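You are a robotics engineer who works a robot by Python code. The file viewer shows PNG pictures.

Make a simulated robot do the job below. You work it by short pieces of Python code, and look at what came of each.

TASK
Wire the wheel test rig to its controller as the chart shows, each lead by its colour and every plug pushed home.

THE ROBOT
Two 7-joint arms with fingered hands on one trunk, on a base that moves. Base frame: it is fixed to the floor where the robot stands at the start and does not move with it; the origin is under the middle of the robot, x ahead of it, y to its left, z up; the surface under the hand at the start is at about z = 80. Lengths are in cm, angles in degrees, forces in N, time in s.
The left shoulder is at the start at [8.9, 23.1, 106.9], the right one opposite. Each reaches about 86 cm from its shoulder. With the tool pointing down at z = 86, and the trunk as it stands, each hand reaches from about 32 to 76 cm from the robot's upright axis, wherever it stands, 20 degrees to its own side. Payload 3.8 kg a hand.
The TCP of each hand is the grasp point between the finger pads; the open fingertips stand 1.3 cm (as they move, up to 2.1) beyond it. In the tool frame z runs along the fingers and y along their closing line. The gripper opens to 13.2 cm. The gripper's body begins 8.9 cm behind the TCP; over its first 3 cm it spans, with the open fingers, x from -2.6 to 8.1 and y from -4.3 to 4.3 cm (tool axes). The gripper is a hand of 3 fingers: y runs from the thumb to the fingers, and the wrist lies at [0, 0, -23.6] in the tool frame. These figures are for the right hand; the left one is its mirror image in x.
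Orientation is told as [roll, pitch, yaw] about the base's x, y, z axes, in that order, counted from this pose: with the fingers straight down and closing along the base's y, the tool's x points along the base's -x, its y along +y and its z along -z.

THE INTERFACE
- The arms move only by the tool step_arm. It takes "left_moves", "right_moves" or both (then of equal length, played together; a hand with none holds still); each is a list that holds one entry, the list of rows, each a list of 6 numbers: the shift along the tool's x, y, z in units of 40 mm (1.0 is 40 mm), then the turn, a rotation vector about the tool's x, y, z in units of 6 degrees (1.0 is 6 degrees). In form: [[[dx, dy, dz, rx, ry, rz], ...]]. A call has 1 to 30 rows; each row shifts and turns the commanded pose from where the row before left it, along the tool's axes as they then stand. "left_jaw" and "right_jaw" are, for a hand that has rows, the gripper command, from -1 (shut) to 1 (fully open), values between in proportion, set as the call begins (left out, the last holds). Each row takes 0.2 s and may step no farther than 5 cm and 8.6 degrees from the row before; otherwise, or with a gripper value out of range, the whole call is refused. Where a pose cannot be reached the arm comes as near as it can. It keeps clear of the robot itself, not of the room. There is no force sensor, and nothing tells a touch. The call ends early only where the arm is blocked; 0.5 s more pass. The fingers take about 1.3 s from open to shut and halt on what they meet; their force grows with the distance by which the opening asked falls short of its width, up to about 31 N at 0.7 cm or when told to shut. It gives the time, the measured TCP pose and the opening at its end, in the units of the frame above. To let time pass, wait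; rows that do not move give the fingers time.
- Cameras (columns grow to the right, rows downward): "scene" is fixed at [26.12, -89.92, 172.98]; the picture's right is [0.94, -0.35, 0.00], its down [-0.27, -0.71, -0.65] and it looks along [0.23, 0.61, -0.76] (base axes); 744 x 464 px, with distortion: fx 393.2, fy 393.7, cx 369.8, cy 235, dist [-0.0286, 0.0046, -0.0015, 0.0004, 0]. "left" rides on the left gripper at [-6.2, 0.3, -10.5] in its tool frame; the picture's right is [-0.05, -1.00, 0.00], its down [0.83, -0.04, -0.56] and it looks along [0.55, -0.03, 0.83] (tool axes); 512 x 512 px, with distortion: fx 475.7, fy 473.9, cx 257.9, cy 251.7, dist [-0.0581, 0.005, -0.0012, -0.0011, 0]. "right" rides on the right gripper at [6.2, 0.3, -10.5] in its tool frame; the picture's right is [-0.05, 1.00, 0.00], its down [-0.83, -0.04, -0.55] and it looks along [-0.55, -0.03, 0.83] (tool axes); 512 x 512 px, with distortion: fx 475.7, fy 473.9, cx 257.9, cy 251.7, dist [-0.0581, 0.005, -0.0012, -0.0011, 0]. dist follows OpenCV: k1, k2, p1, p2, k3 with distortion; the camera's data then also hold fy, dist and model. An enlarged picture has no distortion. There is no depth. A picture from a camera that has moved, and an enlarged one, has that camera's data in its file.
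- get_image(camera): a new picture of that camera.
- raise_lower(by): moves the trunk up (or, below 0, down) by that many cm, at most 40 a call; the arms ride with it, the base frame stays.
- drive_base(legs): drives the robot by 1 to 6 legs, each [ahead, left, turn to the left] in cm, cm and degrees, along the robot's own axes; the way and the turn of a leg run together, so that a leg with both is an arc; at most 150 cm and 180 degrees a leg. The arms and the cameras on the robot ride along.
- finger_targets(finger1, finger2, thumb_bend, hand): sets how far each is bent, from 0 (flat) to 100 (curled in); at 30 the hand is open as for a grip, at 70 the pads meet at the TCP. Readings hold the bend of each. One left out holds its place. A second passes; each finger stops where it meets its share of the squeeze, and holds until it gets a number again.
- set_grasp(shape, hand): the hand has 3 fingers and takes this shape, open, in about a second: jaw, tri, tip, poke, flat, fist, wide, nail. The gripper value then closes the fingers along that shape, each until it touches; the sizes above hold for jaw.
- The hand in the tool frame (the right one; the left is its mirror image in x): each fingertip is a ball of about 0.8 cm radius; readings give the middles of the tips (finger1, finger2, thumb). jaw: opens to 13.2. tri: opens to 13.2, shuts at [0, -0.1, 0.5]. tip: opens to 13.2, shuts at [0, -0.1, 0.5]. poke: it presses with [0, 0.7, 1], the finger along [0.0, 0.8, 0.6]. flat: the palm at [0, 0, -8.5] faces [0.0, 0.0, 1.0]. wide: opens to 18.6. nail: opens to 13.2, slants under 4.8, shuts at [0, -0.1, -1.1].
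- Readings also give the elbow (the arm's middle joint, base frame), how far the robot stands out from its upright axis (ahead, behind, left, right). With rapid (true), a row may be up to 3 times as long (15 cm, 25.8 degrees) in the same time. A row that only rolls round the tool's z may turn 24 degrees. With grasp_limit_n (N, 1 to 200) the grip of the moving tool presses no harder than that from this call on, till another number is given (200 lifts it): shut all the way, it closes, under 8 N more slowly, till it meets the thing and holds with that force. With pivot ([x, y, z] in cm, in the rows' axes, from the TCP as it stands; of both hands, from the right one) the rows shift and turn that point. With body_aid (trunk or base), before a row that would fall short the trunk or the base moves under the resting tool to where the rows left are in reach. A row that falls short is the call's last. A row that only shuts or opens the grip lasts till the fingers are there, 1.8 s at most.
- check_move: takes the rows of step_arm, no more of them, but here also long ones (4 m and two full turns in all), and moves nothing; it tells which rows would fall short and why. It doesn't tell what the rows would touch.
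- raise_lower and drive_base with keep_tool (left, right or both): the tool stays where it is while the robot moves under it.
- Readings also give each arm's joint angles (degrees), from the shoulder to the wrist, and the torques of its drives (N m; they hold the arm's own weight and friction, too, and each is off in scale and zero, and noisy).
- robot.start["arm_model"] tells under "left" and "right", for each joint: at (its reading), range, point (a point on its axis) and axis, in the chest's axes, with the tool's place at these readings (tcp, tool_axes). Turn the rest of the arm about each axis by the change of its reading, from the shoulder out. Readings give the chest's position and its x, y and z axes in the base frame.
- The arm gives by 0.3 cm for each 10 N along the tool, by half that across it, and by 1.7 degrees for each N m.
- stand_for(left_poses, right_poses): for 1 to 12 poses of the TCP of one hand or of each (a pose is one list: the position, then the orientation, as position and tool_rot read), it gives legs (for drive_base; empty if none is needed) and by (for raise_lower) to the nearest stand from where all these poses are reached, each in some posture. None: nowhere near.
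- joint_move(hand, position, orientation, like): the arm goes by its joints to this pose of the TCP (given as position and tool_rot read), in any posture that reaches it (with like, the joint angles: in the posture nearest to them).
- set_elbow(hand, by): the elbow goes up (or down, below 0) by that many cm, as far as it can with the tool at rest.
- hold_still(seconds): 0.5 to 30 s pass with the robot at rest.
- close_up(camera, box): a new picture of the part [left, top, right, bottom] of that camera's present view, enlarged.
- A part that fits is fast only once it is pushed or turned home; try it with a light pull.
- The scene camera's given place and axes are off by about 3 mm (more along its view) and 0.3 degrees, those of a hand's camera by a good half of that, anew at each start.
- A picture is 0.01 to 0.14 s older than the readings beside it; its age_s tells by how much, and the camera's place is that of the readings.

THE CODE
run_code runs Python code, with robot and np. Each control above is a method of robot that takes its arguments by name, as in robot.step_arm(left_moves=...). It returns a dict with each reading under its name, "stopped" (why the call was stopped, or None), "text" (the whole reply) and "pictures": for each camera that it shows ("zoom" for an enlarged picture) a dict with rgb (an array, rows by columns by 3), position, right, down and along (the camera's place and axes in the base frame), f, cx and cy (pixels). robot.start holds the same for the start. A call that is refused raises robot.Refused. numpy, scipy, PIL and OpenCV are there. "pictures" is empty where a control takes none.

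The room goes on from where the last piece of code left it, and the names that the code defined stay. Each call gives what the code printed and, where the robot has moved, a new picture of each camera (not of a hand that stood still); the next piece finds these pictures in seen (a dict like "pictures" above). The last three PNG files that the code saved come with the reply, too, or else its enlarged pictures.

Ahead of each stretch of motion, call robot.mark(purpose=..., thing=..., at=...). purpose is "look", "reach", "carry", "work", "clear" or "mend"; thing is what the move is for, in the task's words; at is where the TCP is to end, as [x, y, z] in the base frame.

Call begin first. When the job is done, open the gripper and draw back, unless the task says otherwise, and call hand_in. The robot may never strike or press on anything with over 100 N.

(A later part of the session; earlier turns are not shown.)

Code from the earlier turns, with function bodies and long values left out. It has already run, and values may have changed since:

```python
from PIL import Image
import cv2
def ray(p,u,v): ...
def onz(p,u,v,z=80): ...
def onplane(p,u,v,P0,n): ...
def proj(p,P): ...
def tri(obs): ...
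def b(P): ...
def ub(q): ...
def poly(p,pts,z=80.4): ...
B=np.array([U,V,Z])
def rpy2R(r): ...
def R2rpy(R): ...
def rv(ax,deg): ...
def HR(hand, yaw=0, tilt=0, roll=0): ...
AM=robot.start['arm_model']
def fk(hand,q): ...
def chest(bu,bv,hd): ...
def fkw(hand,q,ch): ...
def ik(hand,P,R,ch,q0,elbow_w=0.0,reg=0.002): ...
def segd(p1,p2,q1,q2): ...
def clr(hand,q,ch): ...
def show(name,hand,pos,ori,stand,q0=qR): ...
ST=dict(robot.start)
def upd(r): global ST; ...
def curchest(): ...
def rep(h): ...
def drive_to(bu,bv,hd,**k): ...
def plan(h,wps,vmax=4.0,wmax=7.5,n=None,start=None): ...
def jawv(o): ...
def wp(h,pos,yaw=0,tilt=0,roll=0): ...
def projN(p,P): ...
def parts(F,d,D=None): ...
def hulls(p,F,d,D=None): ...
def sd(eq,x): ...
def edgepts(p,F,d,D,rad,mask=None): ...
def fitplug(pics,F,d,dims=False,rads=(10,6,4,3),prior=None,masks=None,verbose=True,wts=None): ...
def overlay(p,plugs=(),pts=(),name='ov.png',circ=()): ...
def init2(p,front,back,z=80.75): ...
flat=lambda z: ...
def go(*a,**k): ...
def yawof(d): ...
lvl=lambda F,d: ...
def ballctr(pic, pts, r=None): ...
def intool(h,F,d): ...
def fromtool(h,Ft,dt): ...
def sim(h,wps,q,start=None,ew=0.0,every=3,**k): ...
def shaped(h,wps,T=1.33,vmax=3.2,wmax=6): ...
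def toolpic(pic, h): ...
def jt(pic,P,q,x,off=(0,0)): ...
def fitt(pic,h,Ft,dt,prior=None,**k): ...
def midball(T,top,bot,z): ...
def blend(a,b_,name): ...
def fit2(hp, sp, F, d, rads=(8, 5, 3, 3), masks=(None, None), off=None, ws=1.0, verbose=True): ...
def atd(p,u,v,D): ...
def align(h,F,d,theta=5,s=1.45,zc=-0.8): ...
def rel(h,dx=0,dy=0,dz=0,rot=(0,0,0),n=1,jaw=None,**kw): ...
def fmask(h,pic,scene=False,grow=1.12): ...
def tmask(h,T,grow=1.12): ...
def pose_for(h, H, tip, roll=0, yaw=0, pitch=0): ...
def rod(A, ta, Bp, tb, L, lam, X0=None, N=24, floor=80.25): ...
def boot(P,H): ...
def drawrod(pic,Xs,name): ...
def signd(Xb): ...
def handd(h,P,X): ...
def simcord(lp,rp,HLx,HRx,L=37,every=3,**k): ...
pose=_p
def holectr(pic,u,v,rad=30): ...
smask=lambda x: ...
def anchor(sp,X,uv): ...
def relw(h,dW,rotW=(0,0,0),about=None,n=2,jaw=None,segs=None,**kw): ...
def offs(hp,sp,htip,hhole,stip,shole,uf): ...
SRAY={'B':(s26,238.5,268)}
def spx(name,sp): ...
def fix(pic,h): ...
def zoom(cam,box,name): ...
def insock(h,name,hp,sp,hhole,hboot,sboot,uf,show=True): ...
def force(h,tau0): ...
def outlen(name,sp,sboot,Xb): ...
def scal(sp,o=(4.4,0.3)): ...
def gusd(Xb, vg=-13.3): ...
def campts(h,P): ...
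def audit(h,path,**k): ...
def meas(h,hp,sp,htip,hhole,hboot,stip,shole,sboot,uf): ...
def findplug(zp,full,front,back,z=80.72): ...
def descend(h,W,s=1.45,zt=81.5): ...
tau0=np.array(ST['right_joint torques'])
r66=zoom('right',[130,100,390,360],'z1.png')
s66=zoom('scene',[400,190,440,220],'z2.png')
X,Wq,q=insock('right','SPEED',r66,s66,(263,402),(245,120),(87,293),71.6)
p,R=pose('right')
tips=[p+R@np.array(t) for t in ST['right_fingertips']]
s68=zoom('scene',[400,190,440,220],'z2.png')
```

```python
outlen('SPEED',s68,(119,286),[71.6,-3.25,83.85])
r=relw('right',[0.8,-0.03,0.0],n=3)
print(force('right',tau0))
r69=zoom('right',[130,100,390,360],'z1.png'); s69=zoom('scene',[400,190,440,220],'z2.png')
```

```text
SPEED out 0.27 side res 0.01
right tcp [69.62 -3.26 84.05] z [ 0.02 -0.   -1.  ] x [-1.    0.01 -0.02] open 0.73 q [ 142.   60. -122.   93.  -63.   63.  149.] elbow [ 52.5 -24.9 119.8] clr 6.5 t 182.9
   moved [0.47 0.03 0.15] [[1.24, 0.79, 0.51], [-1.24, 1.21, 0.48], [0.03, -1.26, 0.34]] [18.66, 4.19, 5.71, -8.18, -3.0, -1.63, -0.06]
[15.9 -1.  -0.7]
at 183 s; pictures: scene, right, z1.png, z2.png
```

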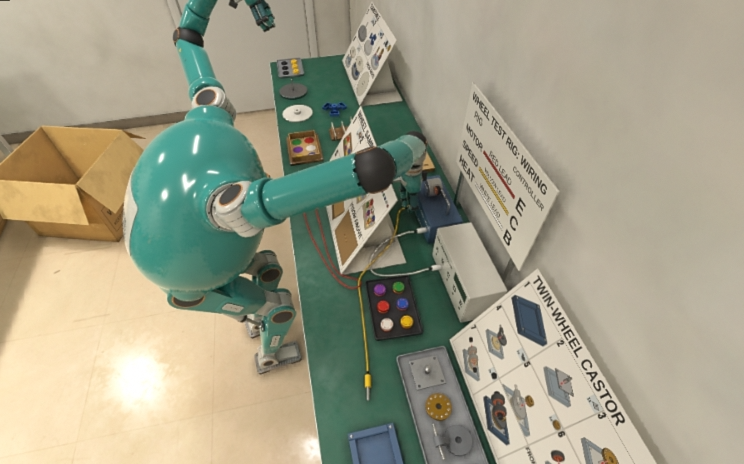

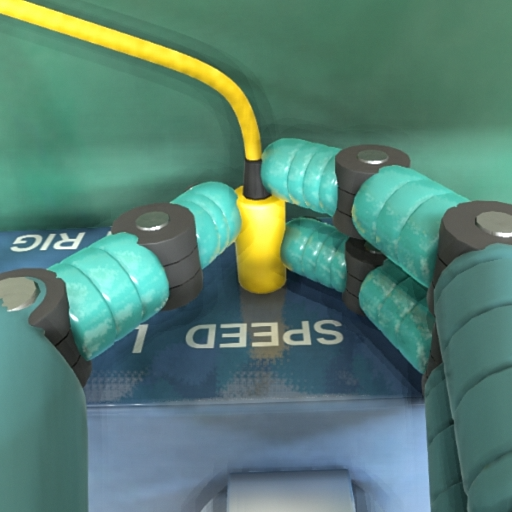

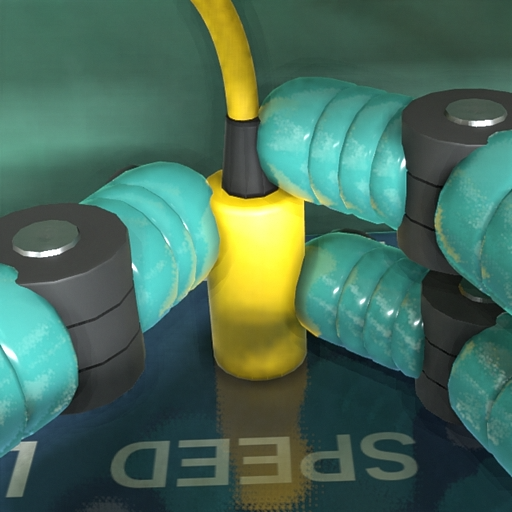

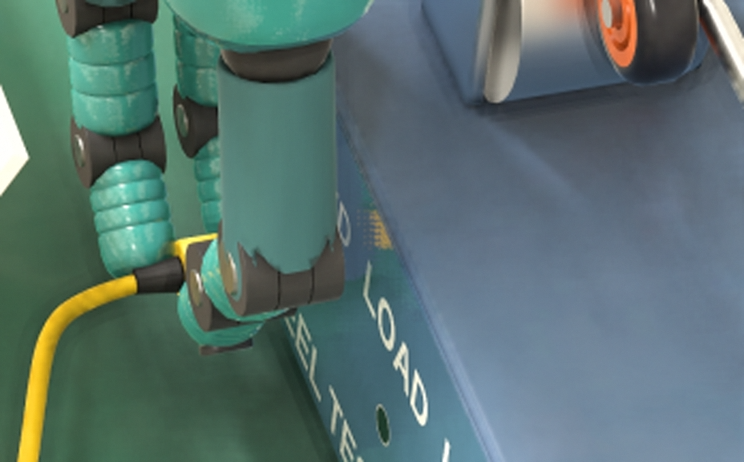

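```python
outlen('SPEED',s69,(136,281),[71.6,-3.25,83.85])
r=relw('right',[0.2,0,0.0],n=1)
print(force('right',tau0))
s70=zoom('scene',[400,190,440,220],'z1.png')
r=relw('right',[-1.15,0,0.0],n=3)
print(force('right',tau0))
r71=zoom('right',[130,100,390,360],'z2.png'); s71=zoom('scene',[400,190,440,220],'z3.png')
```

```text
SPEED out -0.11 side res 0.05
right tcp [69.66 -3.27 84.05] z [ 0.02 -0.   -1.  ] x [-1.    0.01 -0.02] open 0.73 q [ 142.   59. -122.   93.  -63.   63.  148.] elbow [ 52.3 -24.7 119.5] clr 6.4 t 183.3
   moved [ 0.04 -0.    0.  ] [[1.24, 0.79, 0.51], [-1.24, 1.21, 0.48], [0.03, -1.26, 0.34]] [19.06, 4.91, 5.6, -10.26, -3.99, -2.1, -0.07]
[20.9 -1.7 -1.1]
right tcp [69.5  -3.4  84.06] z [ 0.03 -0.   -1.  ] x [-1.    0.01 -0.03] open 0.73 q [ 142.   60. -122.   94.  -64.   62.  150.] elbow [ 52.3 -25.3 119.9] clr 6.2 t 184.2
   moved [-0.16 -0.13  0.01] [[1.24, 0.79, 0.51], [-1.24, 1.21, 0.48], [0.03, -1.26, 0.34]] [15.56, 2.4, 4.87, -2.54, -0.36, 0.32, -0.01]
[ 1.1 -1.6 -1.7]
at 184 s; pictures: scene, z1.png, z2.png, z3.png
```

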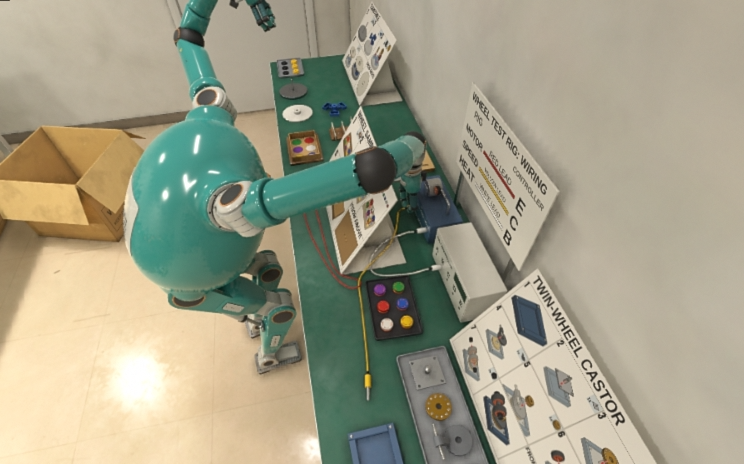

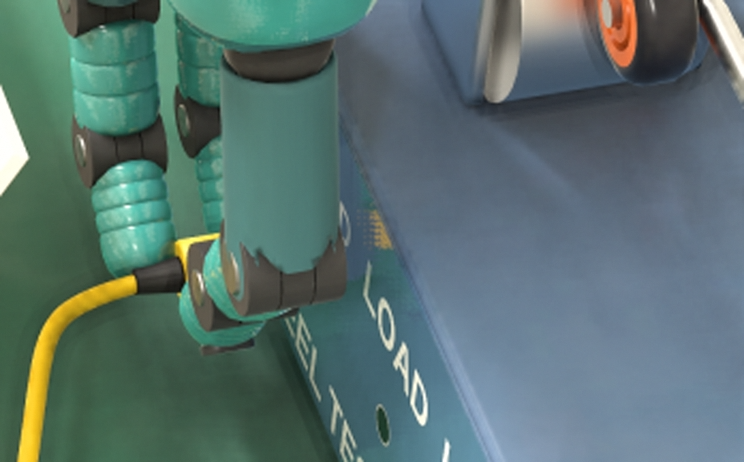

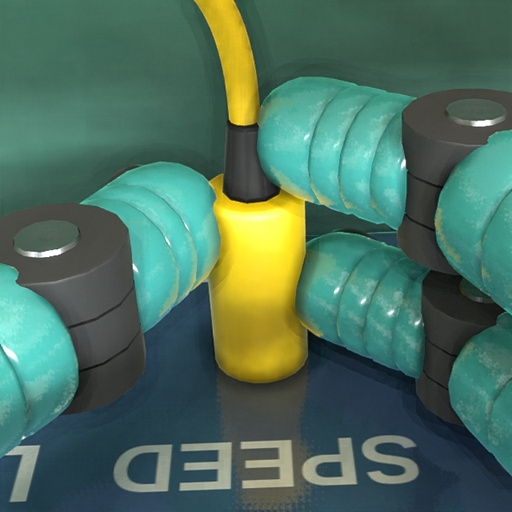

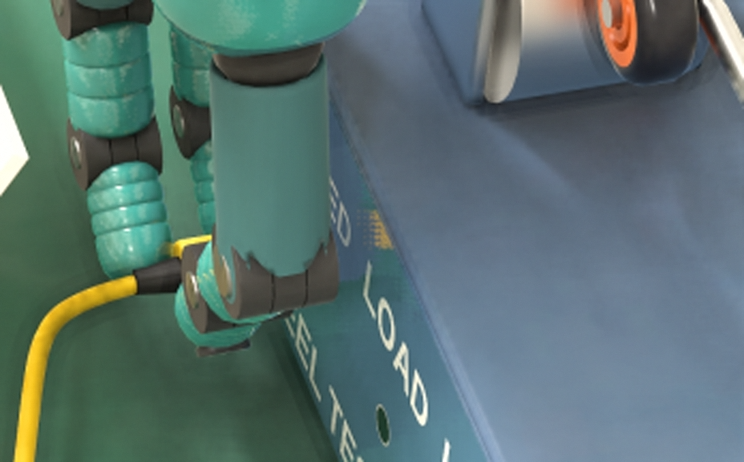

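```python
r=relw('right',[-0.22,0,0.0],n=1)
print(force('right',tau0))
s72=zoom('scene',[400,190,440,220],'z1.png')
full=robot.get_image(camera='scene')['pictures']['scene']
s73=zoom('scene',[280,180,440,330],'z2.png')
```

```text
right tcp [69.47 -3.42 84.08] z [ 0.03 -0.   -1.  ] x [-1.    0.01 -0.03] open 0.75 q [ 142.   60. -122.   95.  -65.   62.  150.] elbow [ 52.2 -25.  119.7] clr 6.2 t 184.7
   moved [-0.04 -0.02  0.02] [[1.24, 0.79, 0.51], [-1.24, 1.21, 0.48], [0.03, -1.26, 0.34]] [15.68, 2.12, 4.96, -0.54, 0.42, 0.83, 0.03]
[-3.5 -1.7 -0.4]
at 185 s; pictures: scene, z1.png, z2.png
```

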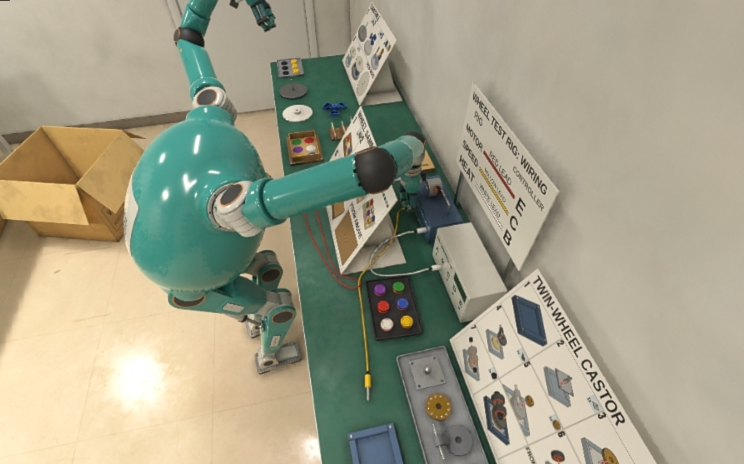

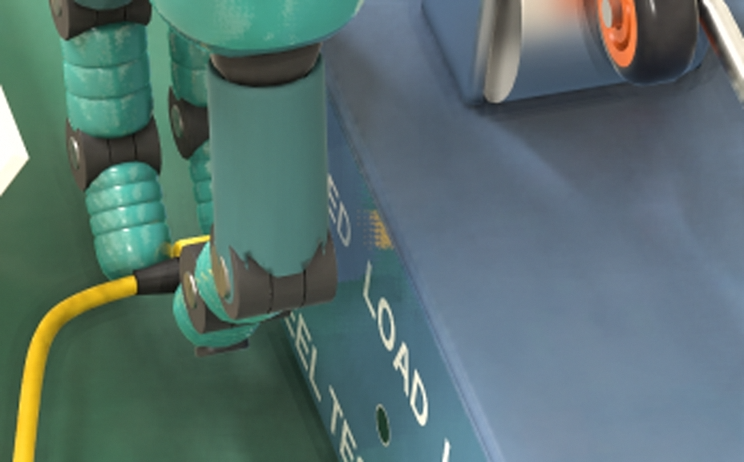

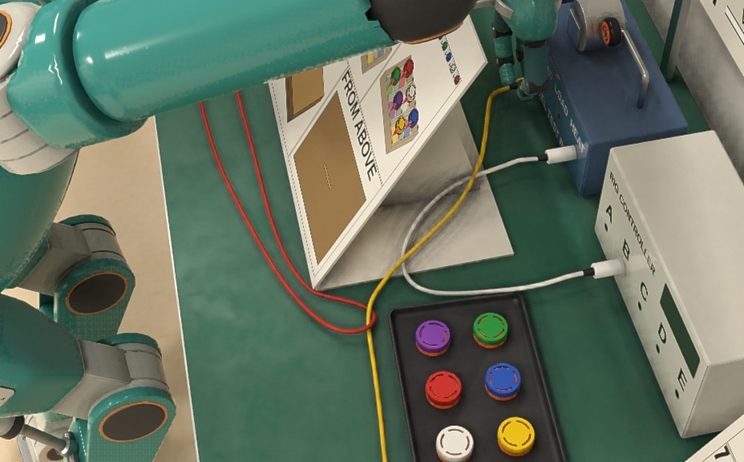

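```python
lp=fix(robot.get_image(camera='left')['pictures']['left'],'left'); Image.fromarray(lp['rgb']).save('z1.png')
print(proj(lp,ub([37,9,80.7])), b(ST['chest position']), np.array(ST['chest axes'])@B.T, ST['stands out'], ST['trunk travel left (down, up)'])
pathA=[wp('right',[69.6,-3.3,87.5],0,1),wp('right',[69.8,-3.3,94],10,3),wp('right',[68.5,-3,103],35,10),wp('right',[63,-1,111.5],55,20),wp('right',[52,2,110],70,15),wp('right',[41,5,98],85,5),wp('right',[37.5,7,88],90,0)]
audit('right',pathA)
```

```text
[-309.67  -93.55] [ 15.6    5.76 105.15] [[ 0.86  0.15 -0.48]
 [-0.17  0.99  0.  ]
 [ 0.47  0.08  0.88]] [60.6, 28.0, 60.7, 44.7] [-35.3, 12.9]
0 [69.5 -3.4 85.4] e0.0 [ 143.   60. -121.   94.  -63.   64.  149.] clr 7.3 cam-sign 4.9 cam-gus 9.1
1 [69.6 -3.3 88.4] e0.0 [ 146.   61. -120.   92.  -61.   68.  146.] clr 9.4 cam-sign 3.5 cam-gus 9.3
2 [69.8 -3.3 92.4] e0.0 [ 149.   63. -118.   91.  -60.   73.  139.] clr 9.4 cam-sign 1.4 cam-gus 9.1
3 [69.8 -3.3 95.6] e0.0 [ 151.   64. -116.   91.  -60.   75.  133.] clr 9.2 cam-sign 1.4 cam-gus 8.8
4 [69.5 -3.2 98.2] e0.0 [ 153.   66. -114.   92.  -60.   77.  126.] clr 8.9 cam-sign 2.1 cam-gus 8.3
5 [ 69.1  -3.1 100.5] e0.0 [ 155.   68. -112.   93.  -60.   78.  120.] clr 8.5 cam-sign 3.7 cam-gus 8.1
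6 [ 68.5  -3.  102.9] e0.0 [ 157.   69. -110.   93.  -60.   80.  113.] clr 8.1 cam-sign 5.7 cam-gus 7.9
7 [ 67.4  -2.6 106.2] e0.0 [ 159.   72. -108.   94.  -59.   81.  108.] clr 7.5 cam-sign 8.5 cam-gus 7.1
8 [ 65.5  -1.9 109.7] e0.0 [ 162.   74. -105.   95.  -57.   82.  103.] clr 6.7 cam-sign 11.4 cam-gus 6.2
9 [ 63.2  -1.1 111.5] e0.0 [ 164.   76. -102.   99.  -55.   81.  100.] clr 6.2 cam-sign 12.7 cam-gus 4.7
10 [ 60.1  -0.1 111.3] e0.0 [ 165.   76. -101.  103.  -53.   82.   99.] clr 5.0 cam-sign 13.3 cam-gus 3.7
11 [ 56.    1.  110.8] e0.0 [166.  76. -99. 109. -51.  82. 100.] clr 5.9 cam-sign 14.3 cam-gus 3.0
12 [ 52.2   2.  110. ] e0.0 [167.  76. -97. 114. -48.  81. 101.] clr 8.5 cam-sign 15.5 cam-gus 3.7
13 [ 49.1   2.7 108.5] e0.0 [168.  74. -97. 118. -47.  80. 102.] clr 10.9 cam-sign 16.4 cam-gus 4.8
14 [ 46.3   3.4 105.9] e0.0 [167.  72. -96. 124. -47.  77. 104.] clr 13.6 cam-sign 16.8 cam-gus 5.8
15 [ 43.7   4.1 102.5] e0.0 [166.  69. -97. 129. -48.  73. 107.] clr 16.2 cam-sign 17.0 cam-gus 6.8
16 [41.6  4.8 99.1] e0.0 [165.  64. -97. 134. -51.  68. 109.] clr 18.3 cam-sign 16.8 cam-gus 8.0
17 [39.9  5.5 95.8] e0.0 [163.  59. -98. 136. -54.  64. 113.] clr 19.9 cam-sign 16.3 cam-gus 9.1
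18 [38.6  6.2 92.2] e0.0 [ 161.   52. -100.  138.  -59.   59.  117.] clr 21.3 cam-sign 15.6 cam-gus 10.2
19 [37.8  6.7 89.4] e0.0 [ 160.   47. -102.  139.  -64.   56.  121.] clr 22.0 cam-sign 14.8 cam-gus 11.1
20 [37.5  7.  88. ] e0.0 [ 159.   45. -104.  139.  -66.   55.  122.] clr 21.4 cam-sign 14.4 cam-gus 10.7
at 185 s; pictures: z1.png
```

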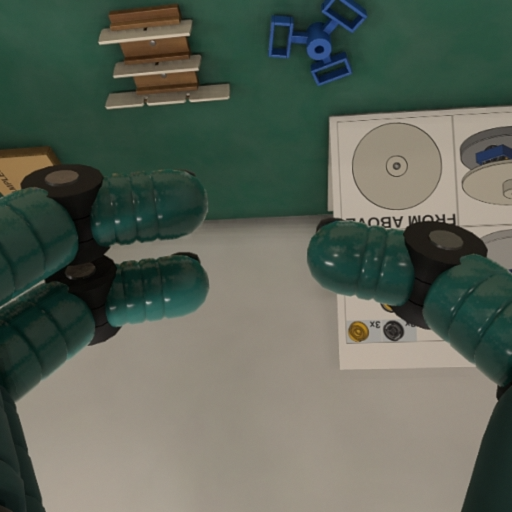

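```python
print(b(onz(fix(seen['right'],'right'),290,472,88)) if 'right' in seen else '')
pathA=[wp('right',[69.2,-3.3,87.5],0,0),wp('right',[68.2,-3.3,91],28,0),wp('right',[67.6,-3.2,96],50,0),wp('right',[66.8,-3,104],60,2),wp('right',[63,-1.5,111.5],66,12),wp('right',[53,1.5,111],74,14),wp('right',[42,5,100],86,5),wp('right',[38.2,6.5,90],90,0)]
audit('right',pathA)
go(right=pathA+[wp('right',[36.8,8,81.3],90,0)],check=True)
print(np.array(AM['right']['range']))
```

```text
[74.8  -2.75 88.  ]
0 [69.4 -3.4 85.7] e0.0 [ 144.   61. -121.   94.  -63.   65.  149.] clr 7.5 cam-sign 4.6 cam-gus 9.1
1 [69.1 -3.3 87.9] e0.0 [ 145.   61. -120.   92.  -60.   69.  145.] clr 9.0 cam-sign 3.5 cam-gus 9.1
2 [68.9 -3.3 89. ] e0.0 [ 146.   62. -118.   93.  -60.   70.  138.] clr 9.1 cam-sign 2.5 cam-gus 8.3
3 [68.6 -3.3 89.7] e0.0 [ 146.   63. -117.   93.  -61.   72.  131.] clr 8.8 cam-sign 2.0 cam-gus 7.6
4 [68.3 -3.3 90.4] e0.0 [ 146.   63. -116.   94.  -61.   73.  124.] clr 8.5 cam-sign 1.5 cam-gus 7.1
5 [68.1 -3.3 91.6] e0.0 [ 146.   64. -115.   94.  -61.   75.  117.] clr 8.3 cam-sign 1.0 cam-gus 7.0
6 [67.9 -3.3 93. ] e0.0 [ 147.   64. -113.   93.  -61.   77.  110.] clr 8.1 cam-sign 0.6 cam-gus 7.3
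7 [67.7 -3.2 94.9] e0.0 [ 148.   65. -111.   93.  -60.   80.  102.] clr 7.9 cam-sign 1.4 cam-gus 7.5
8 [67.5 -3.2 97.5] e0.0 [ 150.   65. -110.   92.  -59.   83.   96.] clr 7.6 cam-sign 2.5 cam-gus 7.8
9 [ 67.1  -3.1 101.8] e0.0 [ 153.   66. -107.   89.  -57.   87.   90.] clr 7.2 cam-sign 6.1 cam-gus 8.6
10 [ 66.4  -2.8 105.9] e0.0 [ 156.   67. -105.   87.  -55.   91.   86.] clr 6.5 cam-sign 9.6 cam-gus 8.8
11 [ 64.6  -2.1 110.2] e0.0 [ 160.   69. -102.   88.  -53.   92.   86.] clr 6.2 cam-sign 13.2 cam-gus 8.0
12 [ 62.2  -1.2 111.5] e0.0 [ 161.   72. -100.   93.  -52.   90.   87.] clr 5.7 cam-sign 13.9 cam-gus 6.1
13 [ 58.4  -0.1 111.4] e0.0 [163.  74. -99. 101. -50.  88.  90.] clr 5.3 cam-sign 14.1 cam-gus 3.9
14 [ 54.2   1.1 111.1] e0.0 [165.  75. -97. 108. -48.  85.  93.] clr 7.4 cam-sign 15.1 cam-gus 3.4
15 [ 50.9   2.1 110.3] e0.0 [167.  74. -96. 113. -46.  84.  96.] clr 9.8 cam-sign 16.2 cam-gus 4.1
16 [ 47.8   3.1 108. ] e0.0 [167.  72. -95. 119. -46.  81.  99.] clr 12.1 cam-sign 16.5 cam-gus 5.4
17 [ 45.    4.  104.7] e0.0 [166.  69. -95. 125. -46.  77. 102.] clr 14.8 cam-sign 16.7 cam-gus 6.7
18 [ 42.7   4.7 101.2] e0.0 [165.  65. -96. 130. -48.  72. 105.] clr 17.1 cam-sign 16.7 cam-gus 7.9
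19 [40.9  5.4 97.9] e0.0 [164.  61. -97. 133. -51.  68. 108.] clr 18.9 cam-sign 16.5 cam-gus 9.0
20 [39.4  6.  94.3] e0.0 [162.  55. -99. 136. -56.  63. 113.] clr 20.4 cam-sign 15.9 cam-gus 10.0
21 [38.5  6.3 91.4] e0.0 [ 160.   50. -101.  138.  -60.   59.  117.] clr 21.3 cam-sign 15.2 cam-gus 10.7
22 [38.2  6.5 90. ] e0.0 [ 160.   48. -102.  138.  -62.   58.  118.] clr 21.6 cam-sign 14.8 cam-gus 11.0
26 rows
every row is in reach
right fingertips at the last pose, as now bent (base frame): [[36.4, 2.5, 80.7], [36.3, 4.9, 80.7], [38.6, 3.4, 80.8]]
[[ -66.  170.]
 [ -23.  147.]
 [-147.  147.]
 [   2.  144.]
 [-164.  164.]
 [-115.  115.]
 [-172.  172.]]
at 185 s; pictures: scene
```

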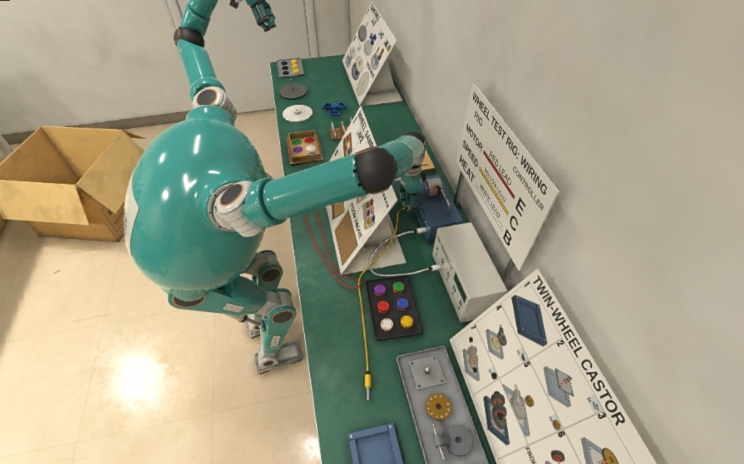

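```python
pathA=[wp('right',[69.4,-3.3,87.5],0,0),wp('right',[69.2,-3.3,90.3],28,0),wp('right',[68.8,-3.2,95],50,0),wp('right',[67.6,-3,104],60,2),wp('right',[63.3,-1.5,112],66,12),wp('right',[53,1.5,111.5],74,14),wp('right',[42,5,100],86,5),wp('right',[38.4,6.3,91],90,0)]
rows,tr=plan('right',pathA,start=pose('right')); print(min(signd(campts('right',P))[0] for P in tr))
robot.mark(purpose='clear',thing='yellow plug in SPEED',at=ub([69.4,-3.3,87.5]).tolist())
r=relw('right',[0.15,0.05,0],n=3,jaw=jawv(2.3))
r74=zoom('right',[130,100,390,360],'z1.png')
if ST['right_opening']>2.0:
    robot.mark(purpose='reach',thing='red lead, near plug',at=ub([38.4,6.3,91]).tolist())
    r=go(right=pathA)
s74=zoom('scene',[390,190,450,240],'z2.png')
```

```text
1.7631291995198806
right tcp [69.49 -3.35 83.87] z [ 0.03 -0.   -1.  ] x [-1.    0.02 -0.03] open 2.32 q [ 142.   60. -122.   94.  -64.   62.  150.] elbow [ 52.3 -24.9 119.8] clr 6.2 t 186.2
   moved [ 0.02  0.07 -0.21] [[1.13, 2.01, 0.46], [-1.24, 2.06, 0.5], [-0.06, -2.11, 0.41]] [15.99, 1.21, 6.13, -2.15, 0.03, 0.2, -0.06]
right tcp [38.29  6.21 91.2 ] z [ 0.  0. -1.] x [-0. -1. -0.] open 2.31 q [144.  51. -84. 138. -66.  73. 125.] elbow [ 52.1 -19.4 122.5] clr 17.5 t 191.5
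   err [-0.11 -0.09  0.2 ] [ 0.2 -0.  -0.2]
at 191 s; pictures: scene, right, z1.png, z2.png
```

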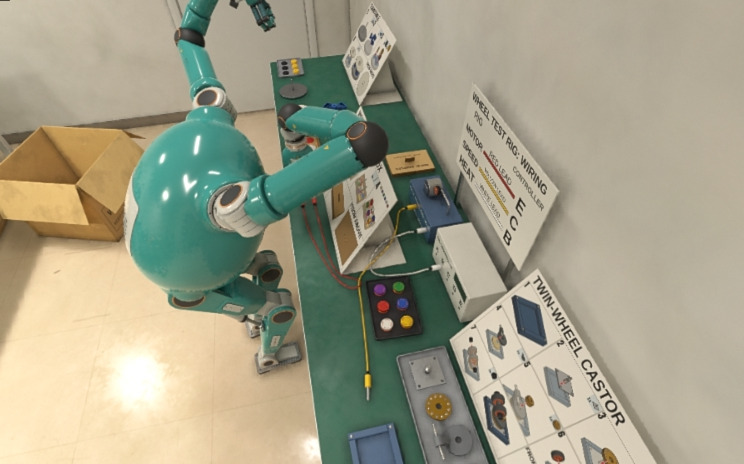

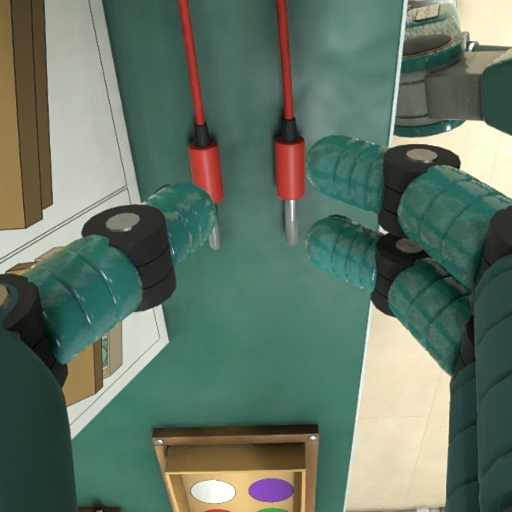

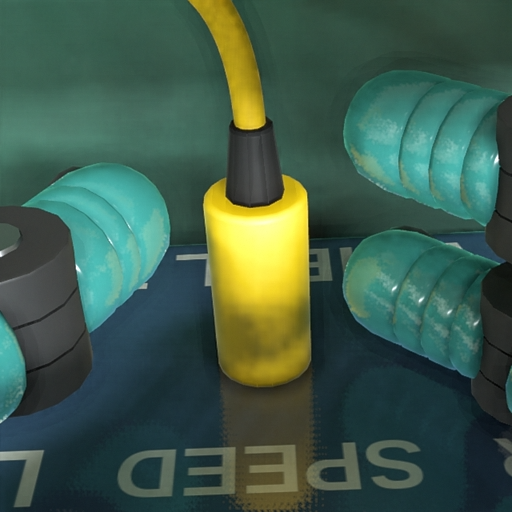

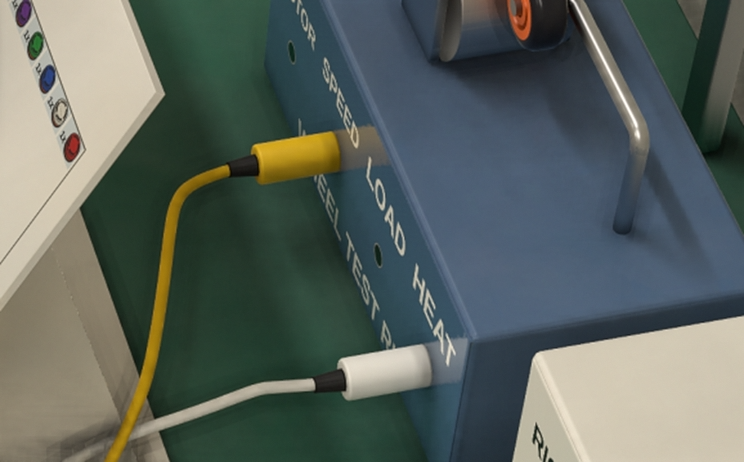

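```python
print(spx('MOTOR',s74))
s75=zoom('scene',[402,187,426,202],'z3.png')
fp=fix(seen['right'],'right')
r75=zoom('right',[160,90,350,280],'z1.png')
W=findplug(r75,fp,(290,197),(289,138))
print(b(W[0]),B@W[1],yawof(W[1]))
W2=findplug(r75,fp,(209,200),(203,143))
print(b(W2[0]),B@W2[1],yawof(W2[1]))
overlay(r75,[W,W2],name='z1.png')
```

```text
[291.15  51.34]
F [36.87 10.91 80.72] d [0.007, 1.0, 0.001] yaw 89.6 pitch 0.0 med 0.69 n 110 
F [36.88 10.75 80.99] d [0.006, 1.0, -0.0] yaw 89.7 pitch -0.0 med 0.56 n 113 
[36.87 10.91 80.72] [0.01 1.   0.  ] 89.59086260075655
F [40.92 10.91 80.72] d [0.002, 1.0, 0.012] yaw 89.9 pitch 0.7 med 0.74 n 89 
F [40.88 10.76 81.  ] d [0.002, 1.0, 0.001] yaw 89.9 pitch 0.0 med 0.46 n 89 
[40.92 10.91 80.72] [0.   1.   0.01] 89.90436309939217
at 191 s; pictures: z3.png, z1.png
```

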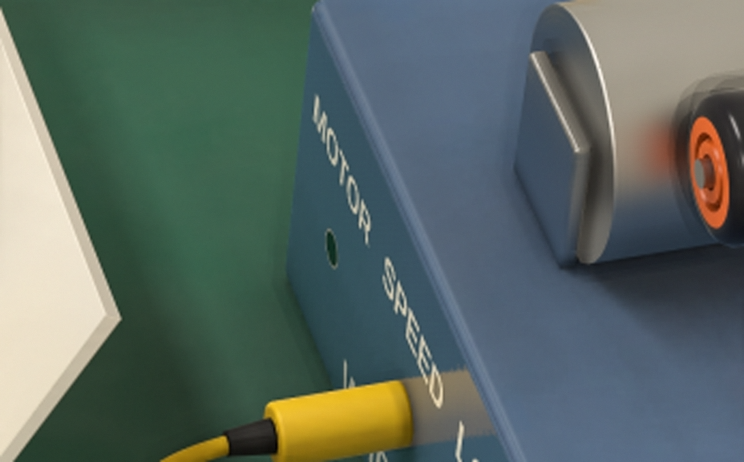

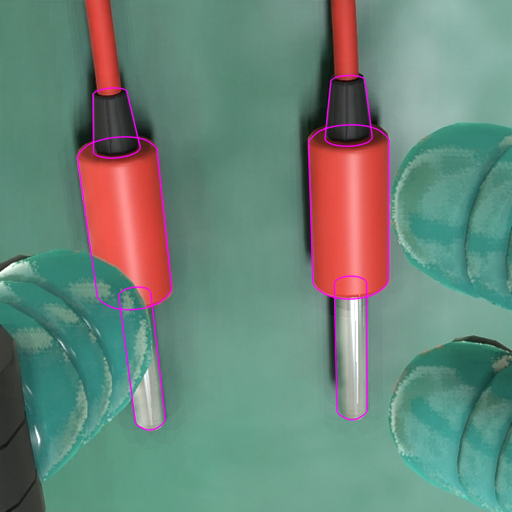

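```python
SRAY['MOTOR']=(s75,332,248)
g=b(W[0]-1.45*W[1])
robot.mark(purpose='reach',thing='red lead, near plug',at=ub([g[0],g[1],81.35]).tolist())
r=go(right=[wp('right',[g[0]+0.15,g[1]-0.3,85],89.7),wp('right',[g[0],g[1],82.2],89.7)],vmax=3.0)
tau0=np.array(ST['right_joint torques'])
fp=fix(robot.get_image(camera='right')['pictures']['right'],'right')
r76=zoom('right',[130,100,390,360],'z1.png')
W=fitplug([r76],*W,prior=flat(80.72),rads=(14,8,4,3)); Wl=fitplug([r76],*W,prior=lvl,rads=(3,3))
print(intool('right',*W),intool('right',*Wl)); overlay(r76,[W],name='z1.png')
```

```text
right tcp [36.93  9.56 82.08] z [-0. -0. -1.] x [-0. -1.  0.] open 2.31 q [139.  36. -94. 136. -83.  65. 135.] elbow [ 54.1 -11.6 117.8] clr 12.7 t 193.1
   err [ 0.07  0.1  -0.12] [-0.1  0.   0.1]
F [36.91 10.96 80.72] d [0.003, 1.0, 0.0] yaw 89.8 pitch 0.0 med 0.47 n 107 
F [36.91 10.93 80.76] d [0.003, 1.0, -0.0] yaw 89.8 pitch -0.0 med 0.46 n 106 
(array([-1.4 ,  0.03,  1.36]), array([-1.,  0., -0.])) (array([-1.37,  0.03,  1.32]), array([-1.,  0., -0.]))
at 193 s; pictures: scene, right, z1.png
```

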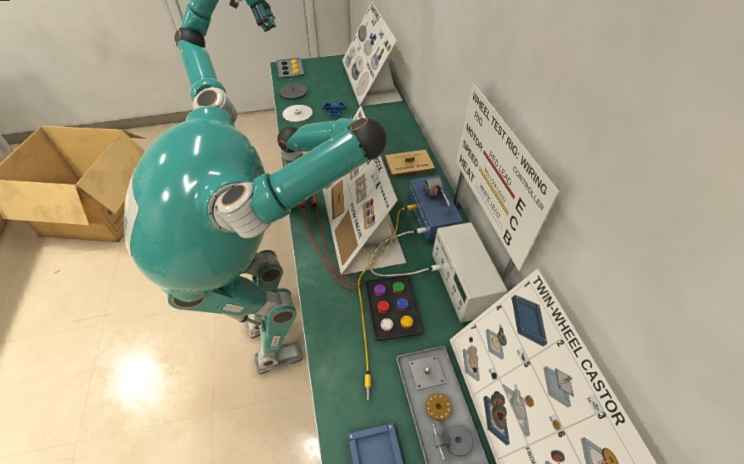

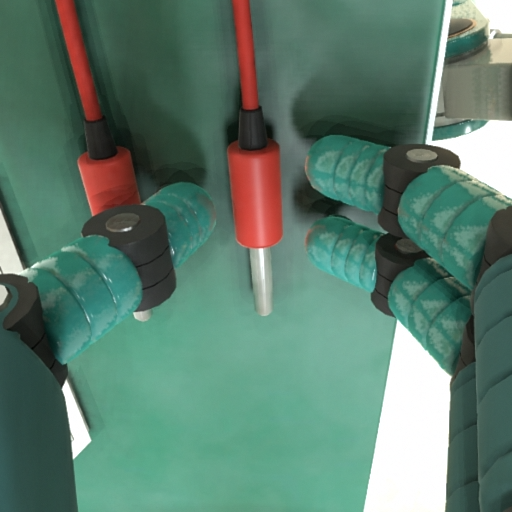

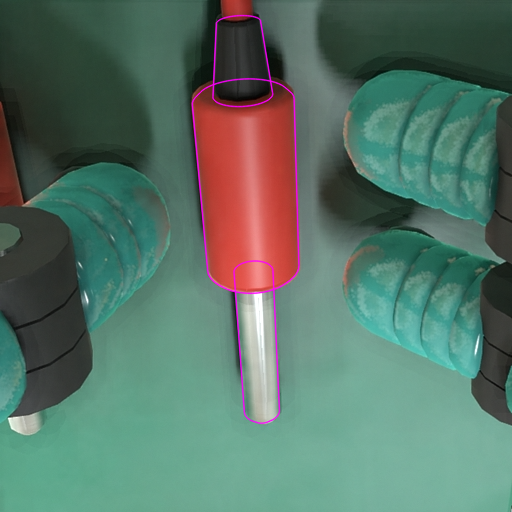

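```python
r=relw('right',[0,-0.03,-0.9],n=2)
f=force('right',tau0);print(f)
if ST['right_position'][2]<81.5:
    r=rel('right',n=3,jaw=-1,grasp_limit_n=6)
    r=relw('right',[0,0,0.15],n=4)
    print(force('right',tau0))
r77=zoom('right',[130,100,390,360],'z1.png')
```

```text
right tcp [36.88  9.67 81.41] z [ 0.  0. -1.] x [-0. -1.  0.] open 2.32 q [138.  36. -95. 136. -84.  65. 136.] elbow [ 54.4 -11.4 117.4] clr 12.2 t 193.8
   moved [-0.05  0.11 -0.67] [[1.13, 2.01, 0.46], [-1.24, 2.06, 0.5], [-0.01, -1.93, 0.36]] [11.85, 2.74, 4.31, -0.19, -0.06, 0.08, -0.03]
[ 0.2  0.  -4. ]
right tcp [36.97  9.6  81.49] z [ 0. -0. -1.] x [-0. -1.  0.] open 1.08 q [138.  36. -95. 136. -85.  65. 136.] elbow [ 54.5 -11.4 117.6] clr 12.2 t 194.9
right tcp [36.94  9.59 81.5 ] z [ 0.  0. -1.] x [-0. -1.  0.] open 1.01 q [138.  36. -95. 136. -85.  65. 136.] elbow [ 54.5 -11.5 117.3] clr 12.2 t 195.8
   moved [-0.03 -0.01  0.01] [[1.18, 1.16, 0.49], [-1.2, 1.17, 0.48], [0.06, -1.42, 0.45]] [11.69, 3.68, 4.55, 0.25, 0.2, 0.2, -0.05]
[-0.1 -1.3 -1.5]
at 196 s; pictures: scene, right, z1.png
```

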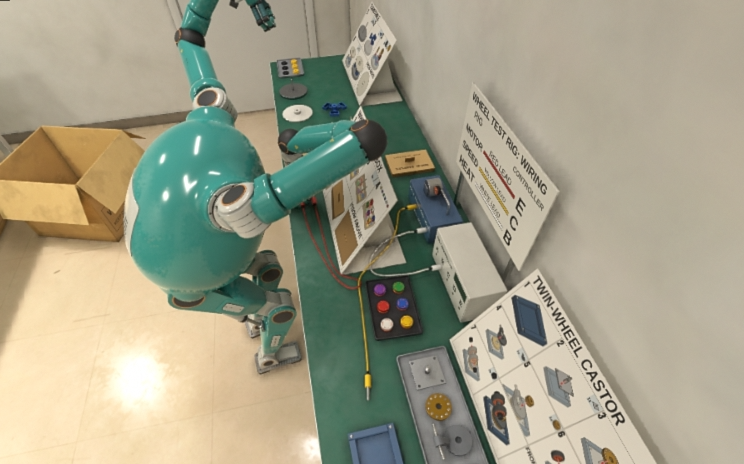

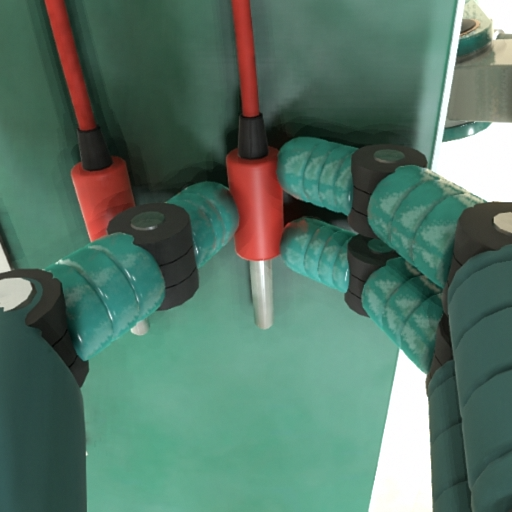

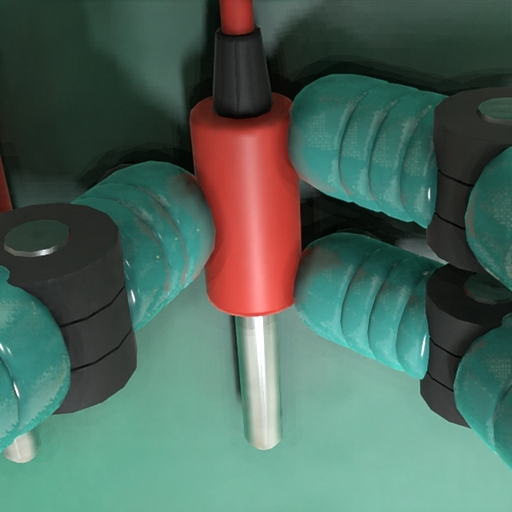

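```python
print(r['text'])
Wf=fitplug([r77],*W,prior=flat(80.72),rads=(14,8,4,3)); Wl=fitplug([r77],*Wf,prior=lvl,rads=(3,3))
print(intool('right',*Wf),intool('right',*Wl)); overlay(r77,[Wl],name='z1.png')
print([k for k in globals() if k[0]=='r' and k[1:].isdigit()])
```

```text
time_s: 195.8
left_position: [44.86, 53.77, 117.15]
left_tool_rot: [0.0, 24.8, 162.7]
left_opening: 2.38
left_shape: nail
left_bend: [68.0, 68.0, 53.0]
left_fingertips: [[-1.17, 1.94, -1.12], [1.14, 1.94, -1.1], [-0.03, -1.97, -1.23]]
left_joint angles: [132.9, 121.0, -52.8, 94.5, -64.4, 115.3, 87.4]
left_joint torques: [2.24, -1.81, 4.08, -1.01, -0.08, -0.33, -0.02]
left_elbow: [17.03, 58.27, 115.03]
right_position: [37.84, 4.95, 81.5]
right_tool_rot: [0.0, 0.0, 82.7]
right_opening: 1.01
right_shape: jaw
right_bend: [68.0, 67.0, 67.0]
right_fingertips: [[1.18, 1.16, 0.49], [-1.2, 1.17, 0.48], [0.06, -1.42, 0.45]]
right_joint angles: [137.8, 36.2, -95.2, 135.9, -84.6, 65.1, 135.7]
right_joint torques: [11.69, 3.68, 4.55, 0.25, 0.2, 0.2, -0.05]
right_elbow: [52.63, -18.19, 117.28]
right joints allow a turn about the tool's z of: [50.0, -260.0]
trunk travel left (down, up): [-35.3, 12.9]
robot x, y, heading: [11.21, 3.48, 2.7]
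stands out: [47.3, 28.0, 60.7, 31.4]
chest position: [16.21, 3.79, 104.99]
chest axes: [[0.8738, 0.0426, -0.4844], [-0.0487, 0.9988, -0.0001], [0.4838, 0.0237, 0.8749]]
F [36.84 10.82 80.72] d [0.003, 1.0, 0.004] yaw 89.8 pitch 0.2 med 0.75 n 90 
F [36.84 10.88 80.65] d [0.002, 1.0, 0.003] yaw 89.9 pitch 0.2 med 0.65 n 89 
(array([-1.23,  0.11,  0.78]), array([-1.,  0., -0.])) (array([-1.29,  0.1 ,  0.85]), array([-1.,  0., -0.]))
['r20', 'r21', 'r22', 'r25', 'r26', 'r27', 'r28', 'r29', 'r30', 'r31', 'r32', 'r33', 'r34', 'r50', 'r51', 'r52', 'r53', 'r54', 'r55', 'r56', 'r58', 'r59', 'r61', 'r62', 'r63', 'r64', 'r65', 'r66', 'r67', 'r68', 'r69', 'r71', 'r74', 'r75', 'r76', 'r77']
at 196 s; pictures: z1.png
```

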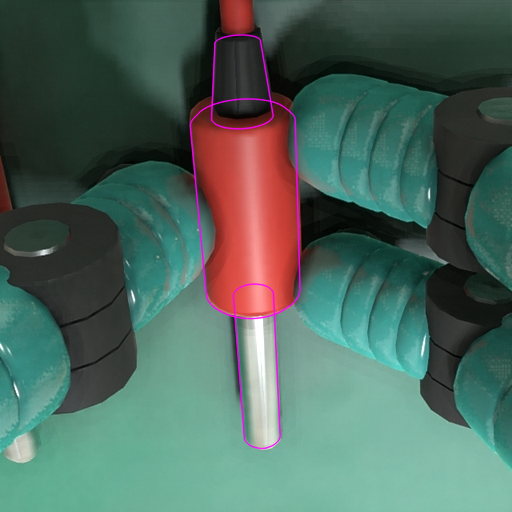

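```python
ims=[Image.fromarray(globals()[k]['rgb']).resize((400,400)) for k in ['r52','r53','r54','r55','r56','r58','r59','r77']]
sheet=Image.new('RGB',(1600,800))
for i,im in enumerate(ims): sheet.paste(im,((i%4)*400,(i//4)*400))
sheet.save('z1.png')
for k in ['r52','r53','r54','r55','r56','r58','r59','r77']:
    p=globals()[k];print(k,b(p['position']),p['f'],p['cx'],p['cy'])
```

```text
r52 [ 47.07 -48.8   92.25] 924.2 251.4 298.6
r53 [ 47.1  -48.38  92.09] 924.2 251.4 298.6
r54 [ 47.15 -48.41  92.06] 924.2 251.4 298.6
r55 [ 46.48 -47.04  97.61] 924.2 251.4 298.6
r56 [ 58.97 -31.6  101.97] 924.2 251.4 298.6
r58 [60.74 -3.25 95.86] 924.2 251.5 258.9
r59 [60.84 -2.72 95.12] 2003.8 225.5 -77.5
r77 [36.45  3.26 92.2 ] 924.2 251.4 298.6
at 196 s; pictures: z1.png
```

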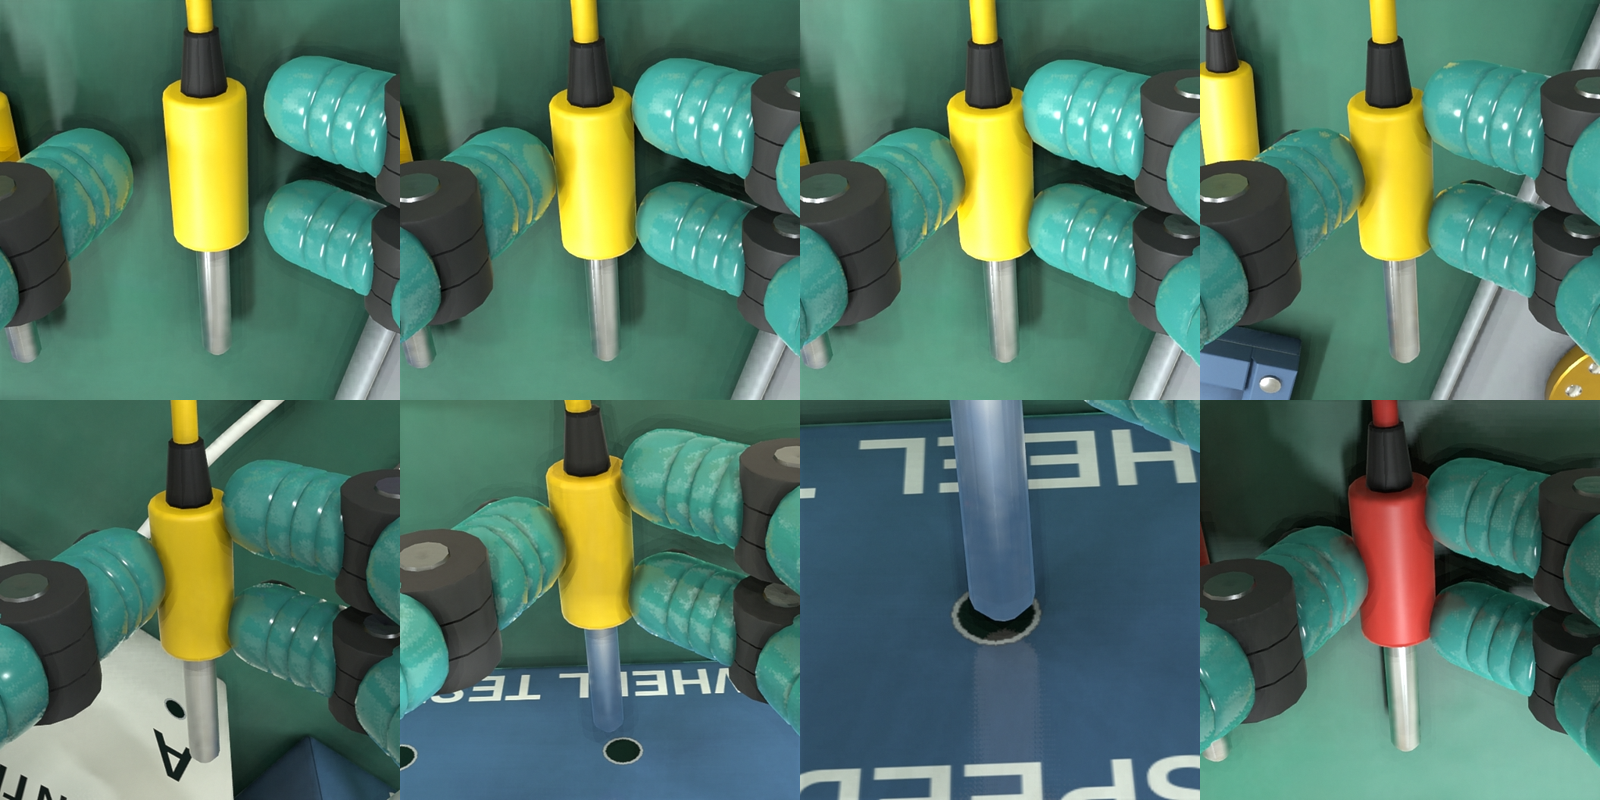

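```python
robot.mark(purpose='carry',thing='red plug to MOTOR',at=ub([66.2,1.6,84.3]).tolist())
r=go(right=[wp('right',[36.9,9.4,83],90),wp('right',[37,8.3,86],89)],vmax=1.5)
r78=zoom('right',[130,100,390,360],'z1.png')
pathB=[wp('right',[37.5,0,96],78,0),wp('right',[40,-16,101],55,5),wp('right',[45,-32,102],28,8),wp('right',[53,-38,100],15,5),wp('right',[61,-33,96.5],30,0),wp('right',[65.3,-26.5,93.5],50,0),wp('right',[66.5,-19,92.3],62,0)]
audit('right',pathB)
go(right=pathB,check=True);
```

```text
right tcp [36.85  8.1  85.99] z [ 0.  0. -1.] x [-0.01 -1.   -0.  ] open 0.96 q [141.  42. -90. 138. -76.  68. 133.] elbow [ 53.6 -14.3 119.8] clr 15.0 t 197.3
   err [-0.15 -0.2  -0.01] [ 0.1 -0.   0.3]
0 [36.9  7.4 87.3] e0.0 [143.  44. -88. 139. -73.  69. 133.] clr 15.9 cam-sign 14.8 cam-gus 10.2
1 [36.9  5.8 90. ] e0.0 [145.  49. -85. 141. -68.  71. 132.] clr 17.7 cam-sign 16.3 cam-gus 10.2
2 [37.1  3.4 93.1] e0.0 [148.  56. -82. 142. -61.  74. 131.] clr 19.6 cam-sign 18.1 cam-gus 7.8
3 [37.4  0.7 95.5] e0.0 [150.  64. -79. 144. -55.  77. 130.] clr 21.1 cam-sign 19.4 cam-gus 5.2
4 [37.8 -2.3 97.2] e0.1 [110.  46. -28. 144. -54. 115. 156.] clr 3.5 cam-sign 20.4 cam-gus 2.0
5 [38.3 -5.8 98.6] e0.8 [109.  55. -22. 144. -48. 115. 154.] clr 7.1 cam-sign 21.3 cam-gus 0.0
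6 [38.9 -9.6 99.8] e1.1 [105.  67. -15. 144. -43. 115. 150.] clr 13.4 cam-sign 21.9 cam-gus 0.6
7 [ 39.6 -13.5 100.7] e0.7 [ 96.  79.  -4. 144. -40. 115. 143.] clr 19.6 cam-sign 22.4 cam-gus 4.3
8 [ 40.2 -17.2 101.1] e0.0 [ 75.  90.  15. 143. -40. 115. 135.] clr 19.8 cam-sign 22.8 cam-gus 7.7
9 [ 41.1 -21.1 101.5] e0.0 [ 35.  96.  51. 139. -45. 115. 125.] clr 19.0 cam-sign 23.3 cam-gus 11.1
10 [ 42.2 -25.  101.7] e0.0 [ -2.  94.  82. 134. -51. 115. 117.] clr 18.4 cam-sign 24.2 cam-gus 14.4
11 [ 43.5 -28.7 101.9] e0.0 [-18.  90.  93. 130. -56. 115. 112.] clr 18.3 cam-sign 25.1 cam-gus 17.5
12 [ 44.9 -31.9 102. ] e0.0 [-24.  87.  96. 126. -61. 115. 109.] clr 18.7 cam-sign 25.6 cam-gus 20.1
13 [ 47.3 -35.  101.6] e0.0 [-26.  87.  93. 120. -67. 115. 106.] clr 19.0 cam-sign 25.0 cam-gus 22.5
14 [ 50.7 -37.5 100.7] e0.0 [-28.  90.  89. 112. -72. 112. 103.] clr 19.0 cam-sign 23.6 cam-gus 24.4
15 [ 53.9 -37.8  99.7] e0.0 [-30.  94.  85. 107. -74. 109. 102.] clr 17.9 cam-sign 21.3 cam-gus 24.3
16 [ 57.2 -36.1  98.3] e0.0 [-32. 101.  81. 102. -74. 104.  97.] clr 15.3 cam-sign 18.1 cam-gus 23.1
17 [ 60.3 -33.7  96.9] e0.0 [-35. 108.  78.  98. -73. 100.  92.] clr 12.5 cam-sign 14.7 cam-gus 21.2
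18 [ 62.3 -31.6  95.7] e0.0 [-37. 113.  77.  95. -72.  97.  87.] clr 10.7 cam-sign 12.4 cam-gus 19.8
19 [ 64.  -29.4  94.5] e0.0 [-38. 117.  76.  94. -71.  93.  81.] clr 9.2 cam-sign 10.4 cam-gus 18.5
20 [ 65.2 -26.8  93.6] e0.0 [-40. 121.  76.  93. -71.  91.  76.] clr 7.8 cam-sign 8.5 cam-gus 16.9
21 [ 66.  -23.5  92.9] e0.0 [-41. 126.  76.  92. -70.  89.  74.] clr 6.6 cam-sign 6.0 cam-gus 14.6
22 [ 66.4 -20.5  92.5] e0.0 [-41. 130.  77.  92. -69.  87.  73.] clr 6.6 cam-sign 4.2 cam-gus 12.5
23 [ 66.5 -19.   92.3] e0.0 [-42. 131.  77.  92. -69.  87.  72.] clr 6.7 cam-sign 3.6 cam-gus 11.5
24 rows
right hand would fall short: row 5, 6, 7, 8, 9 (row 5: joint 4, 6 at its end (1 is at the shoulder); short by 0.6 cm and 1.0 degrees; another posture of the arm reaches the last pose; with body_aid the robot looks for a place from which the rows are in reach)
right fingertips at the last pose, as now bent (base frame): [[61.9, -27.2, 91.8], [63.4, -25.3, 91.8], [64.8, -27.8, 91.9]]
at 197 s; pictures: scene, right, z1.png
```

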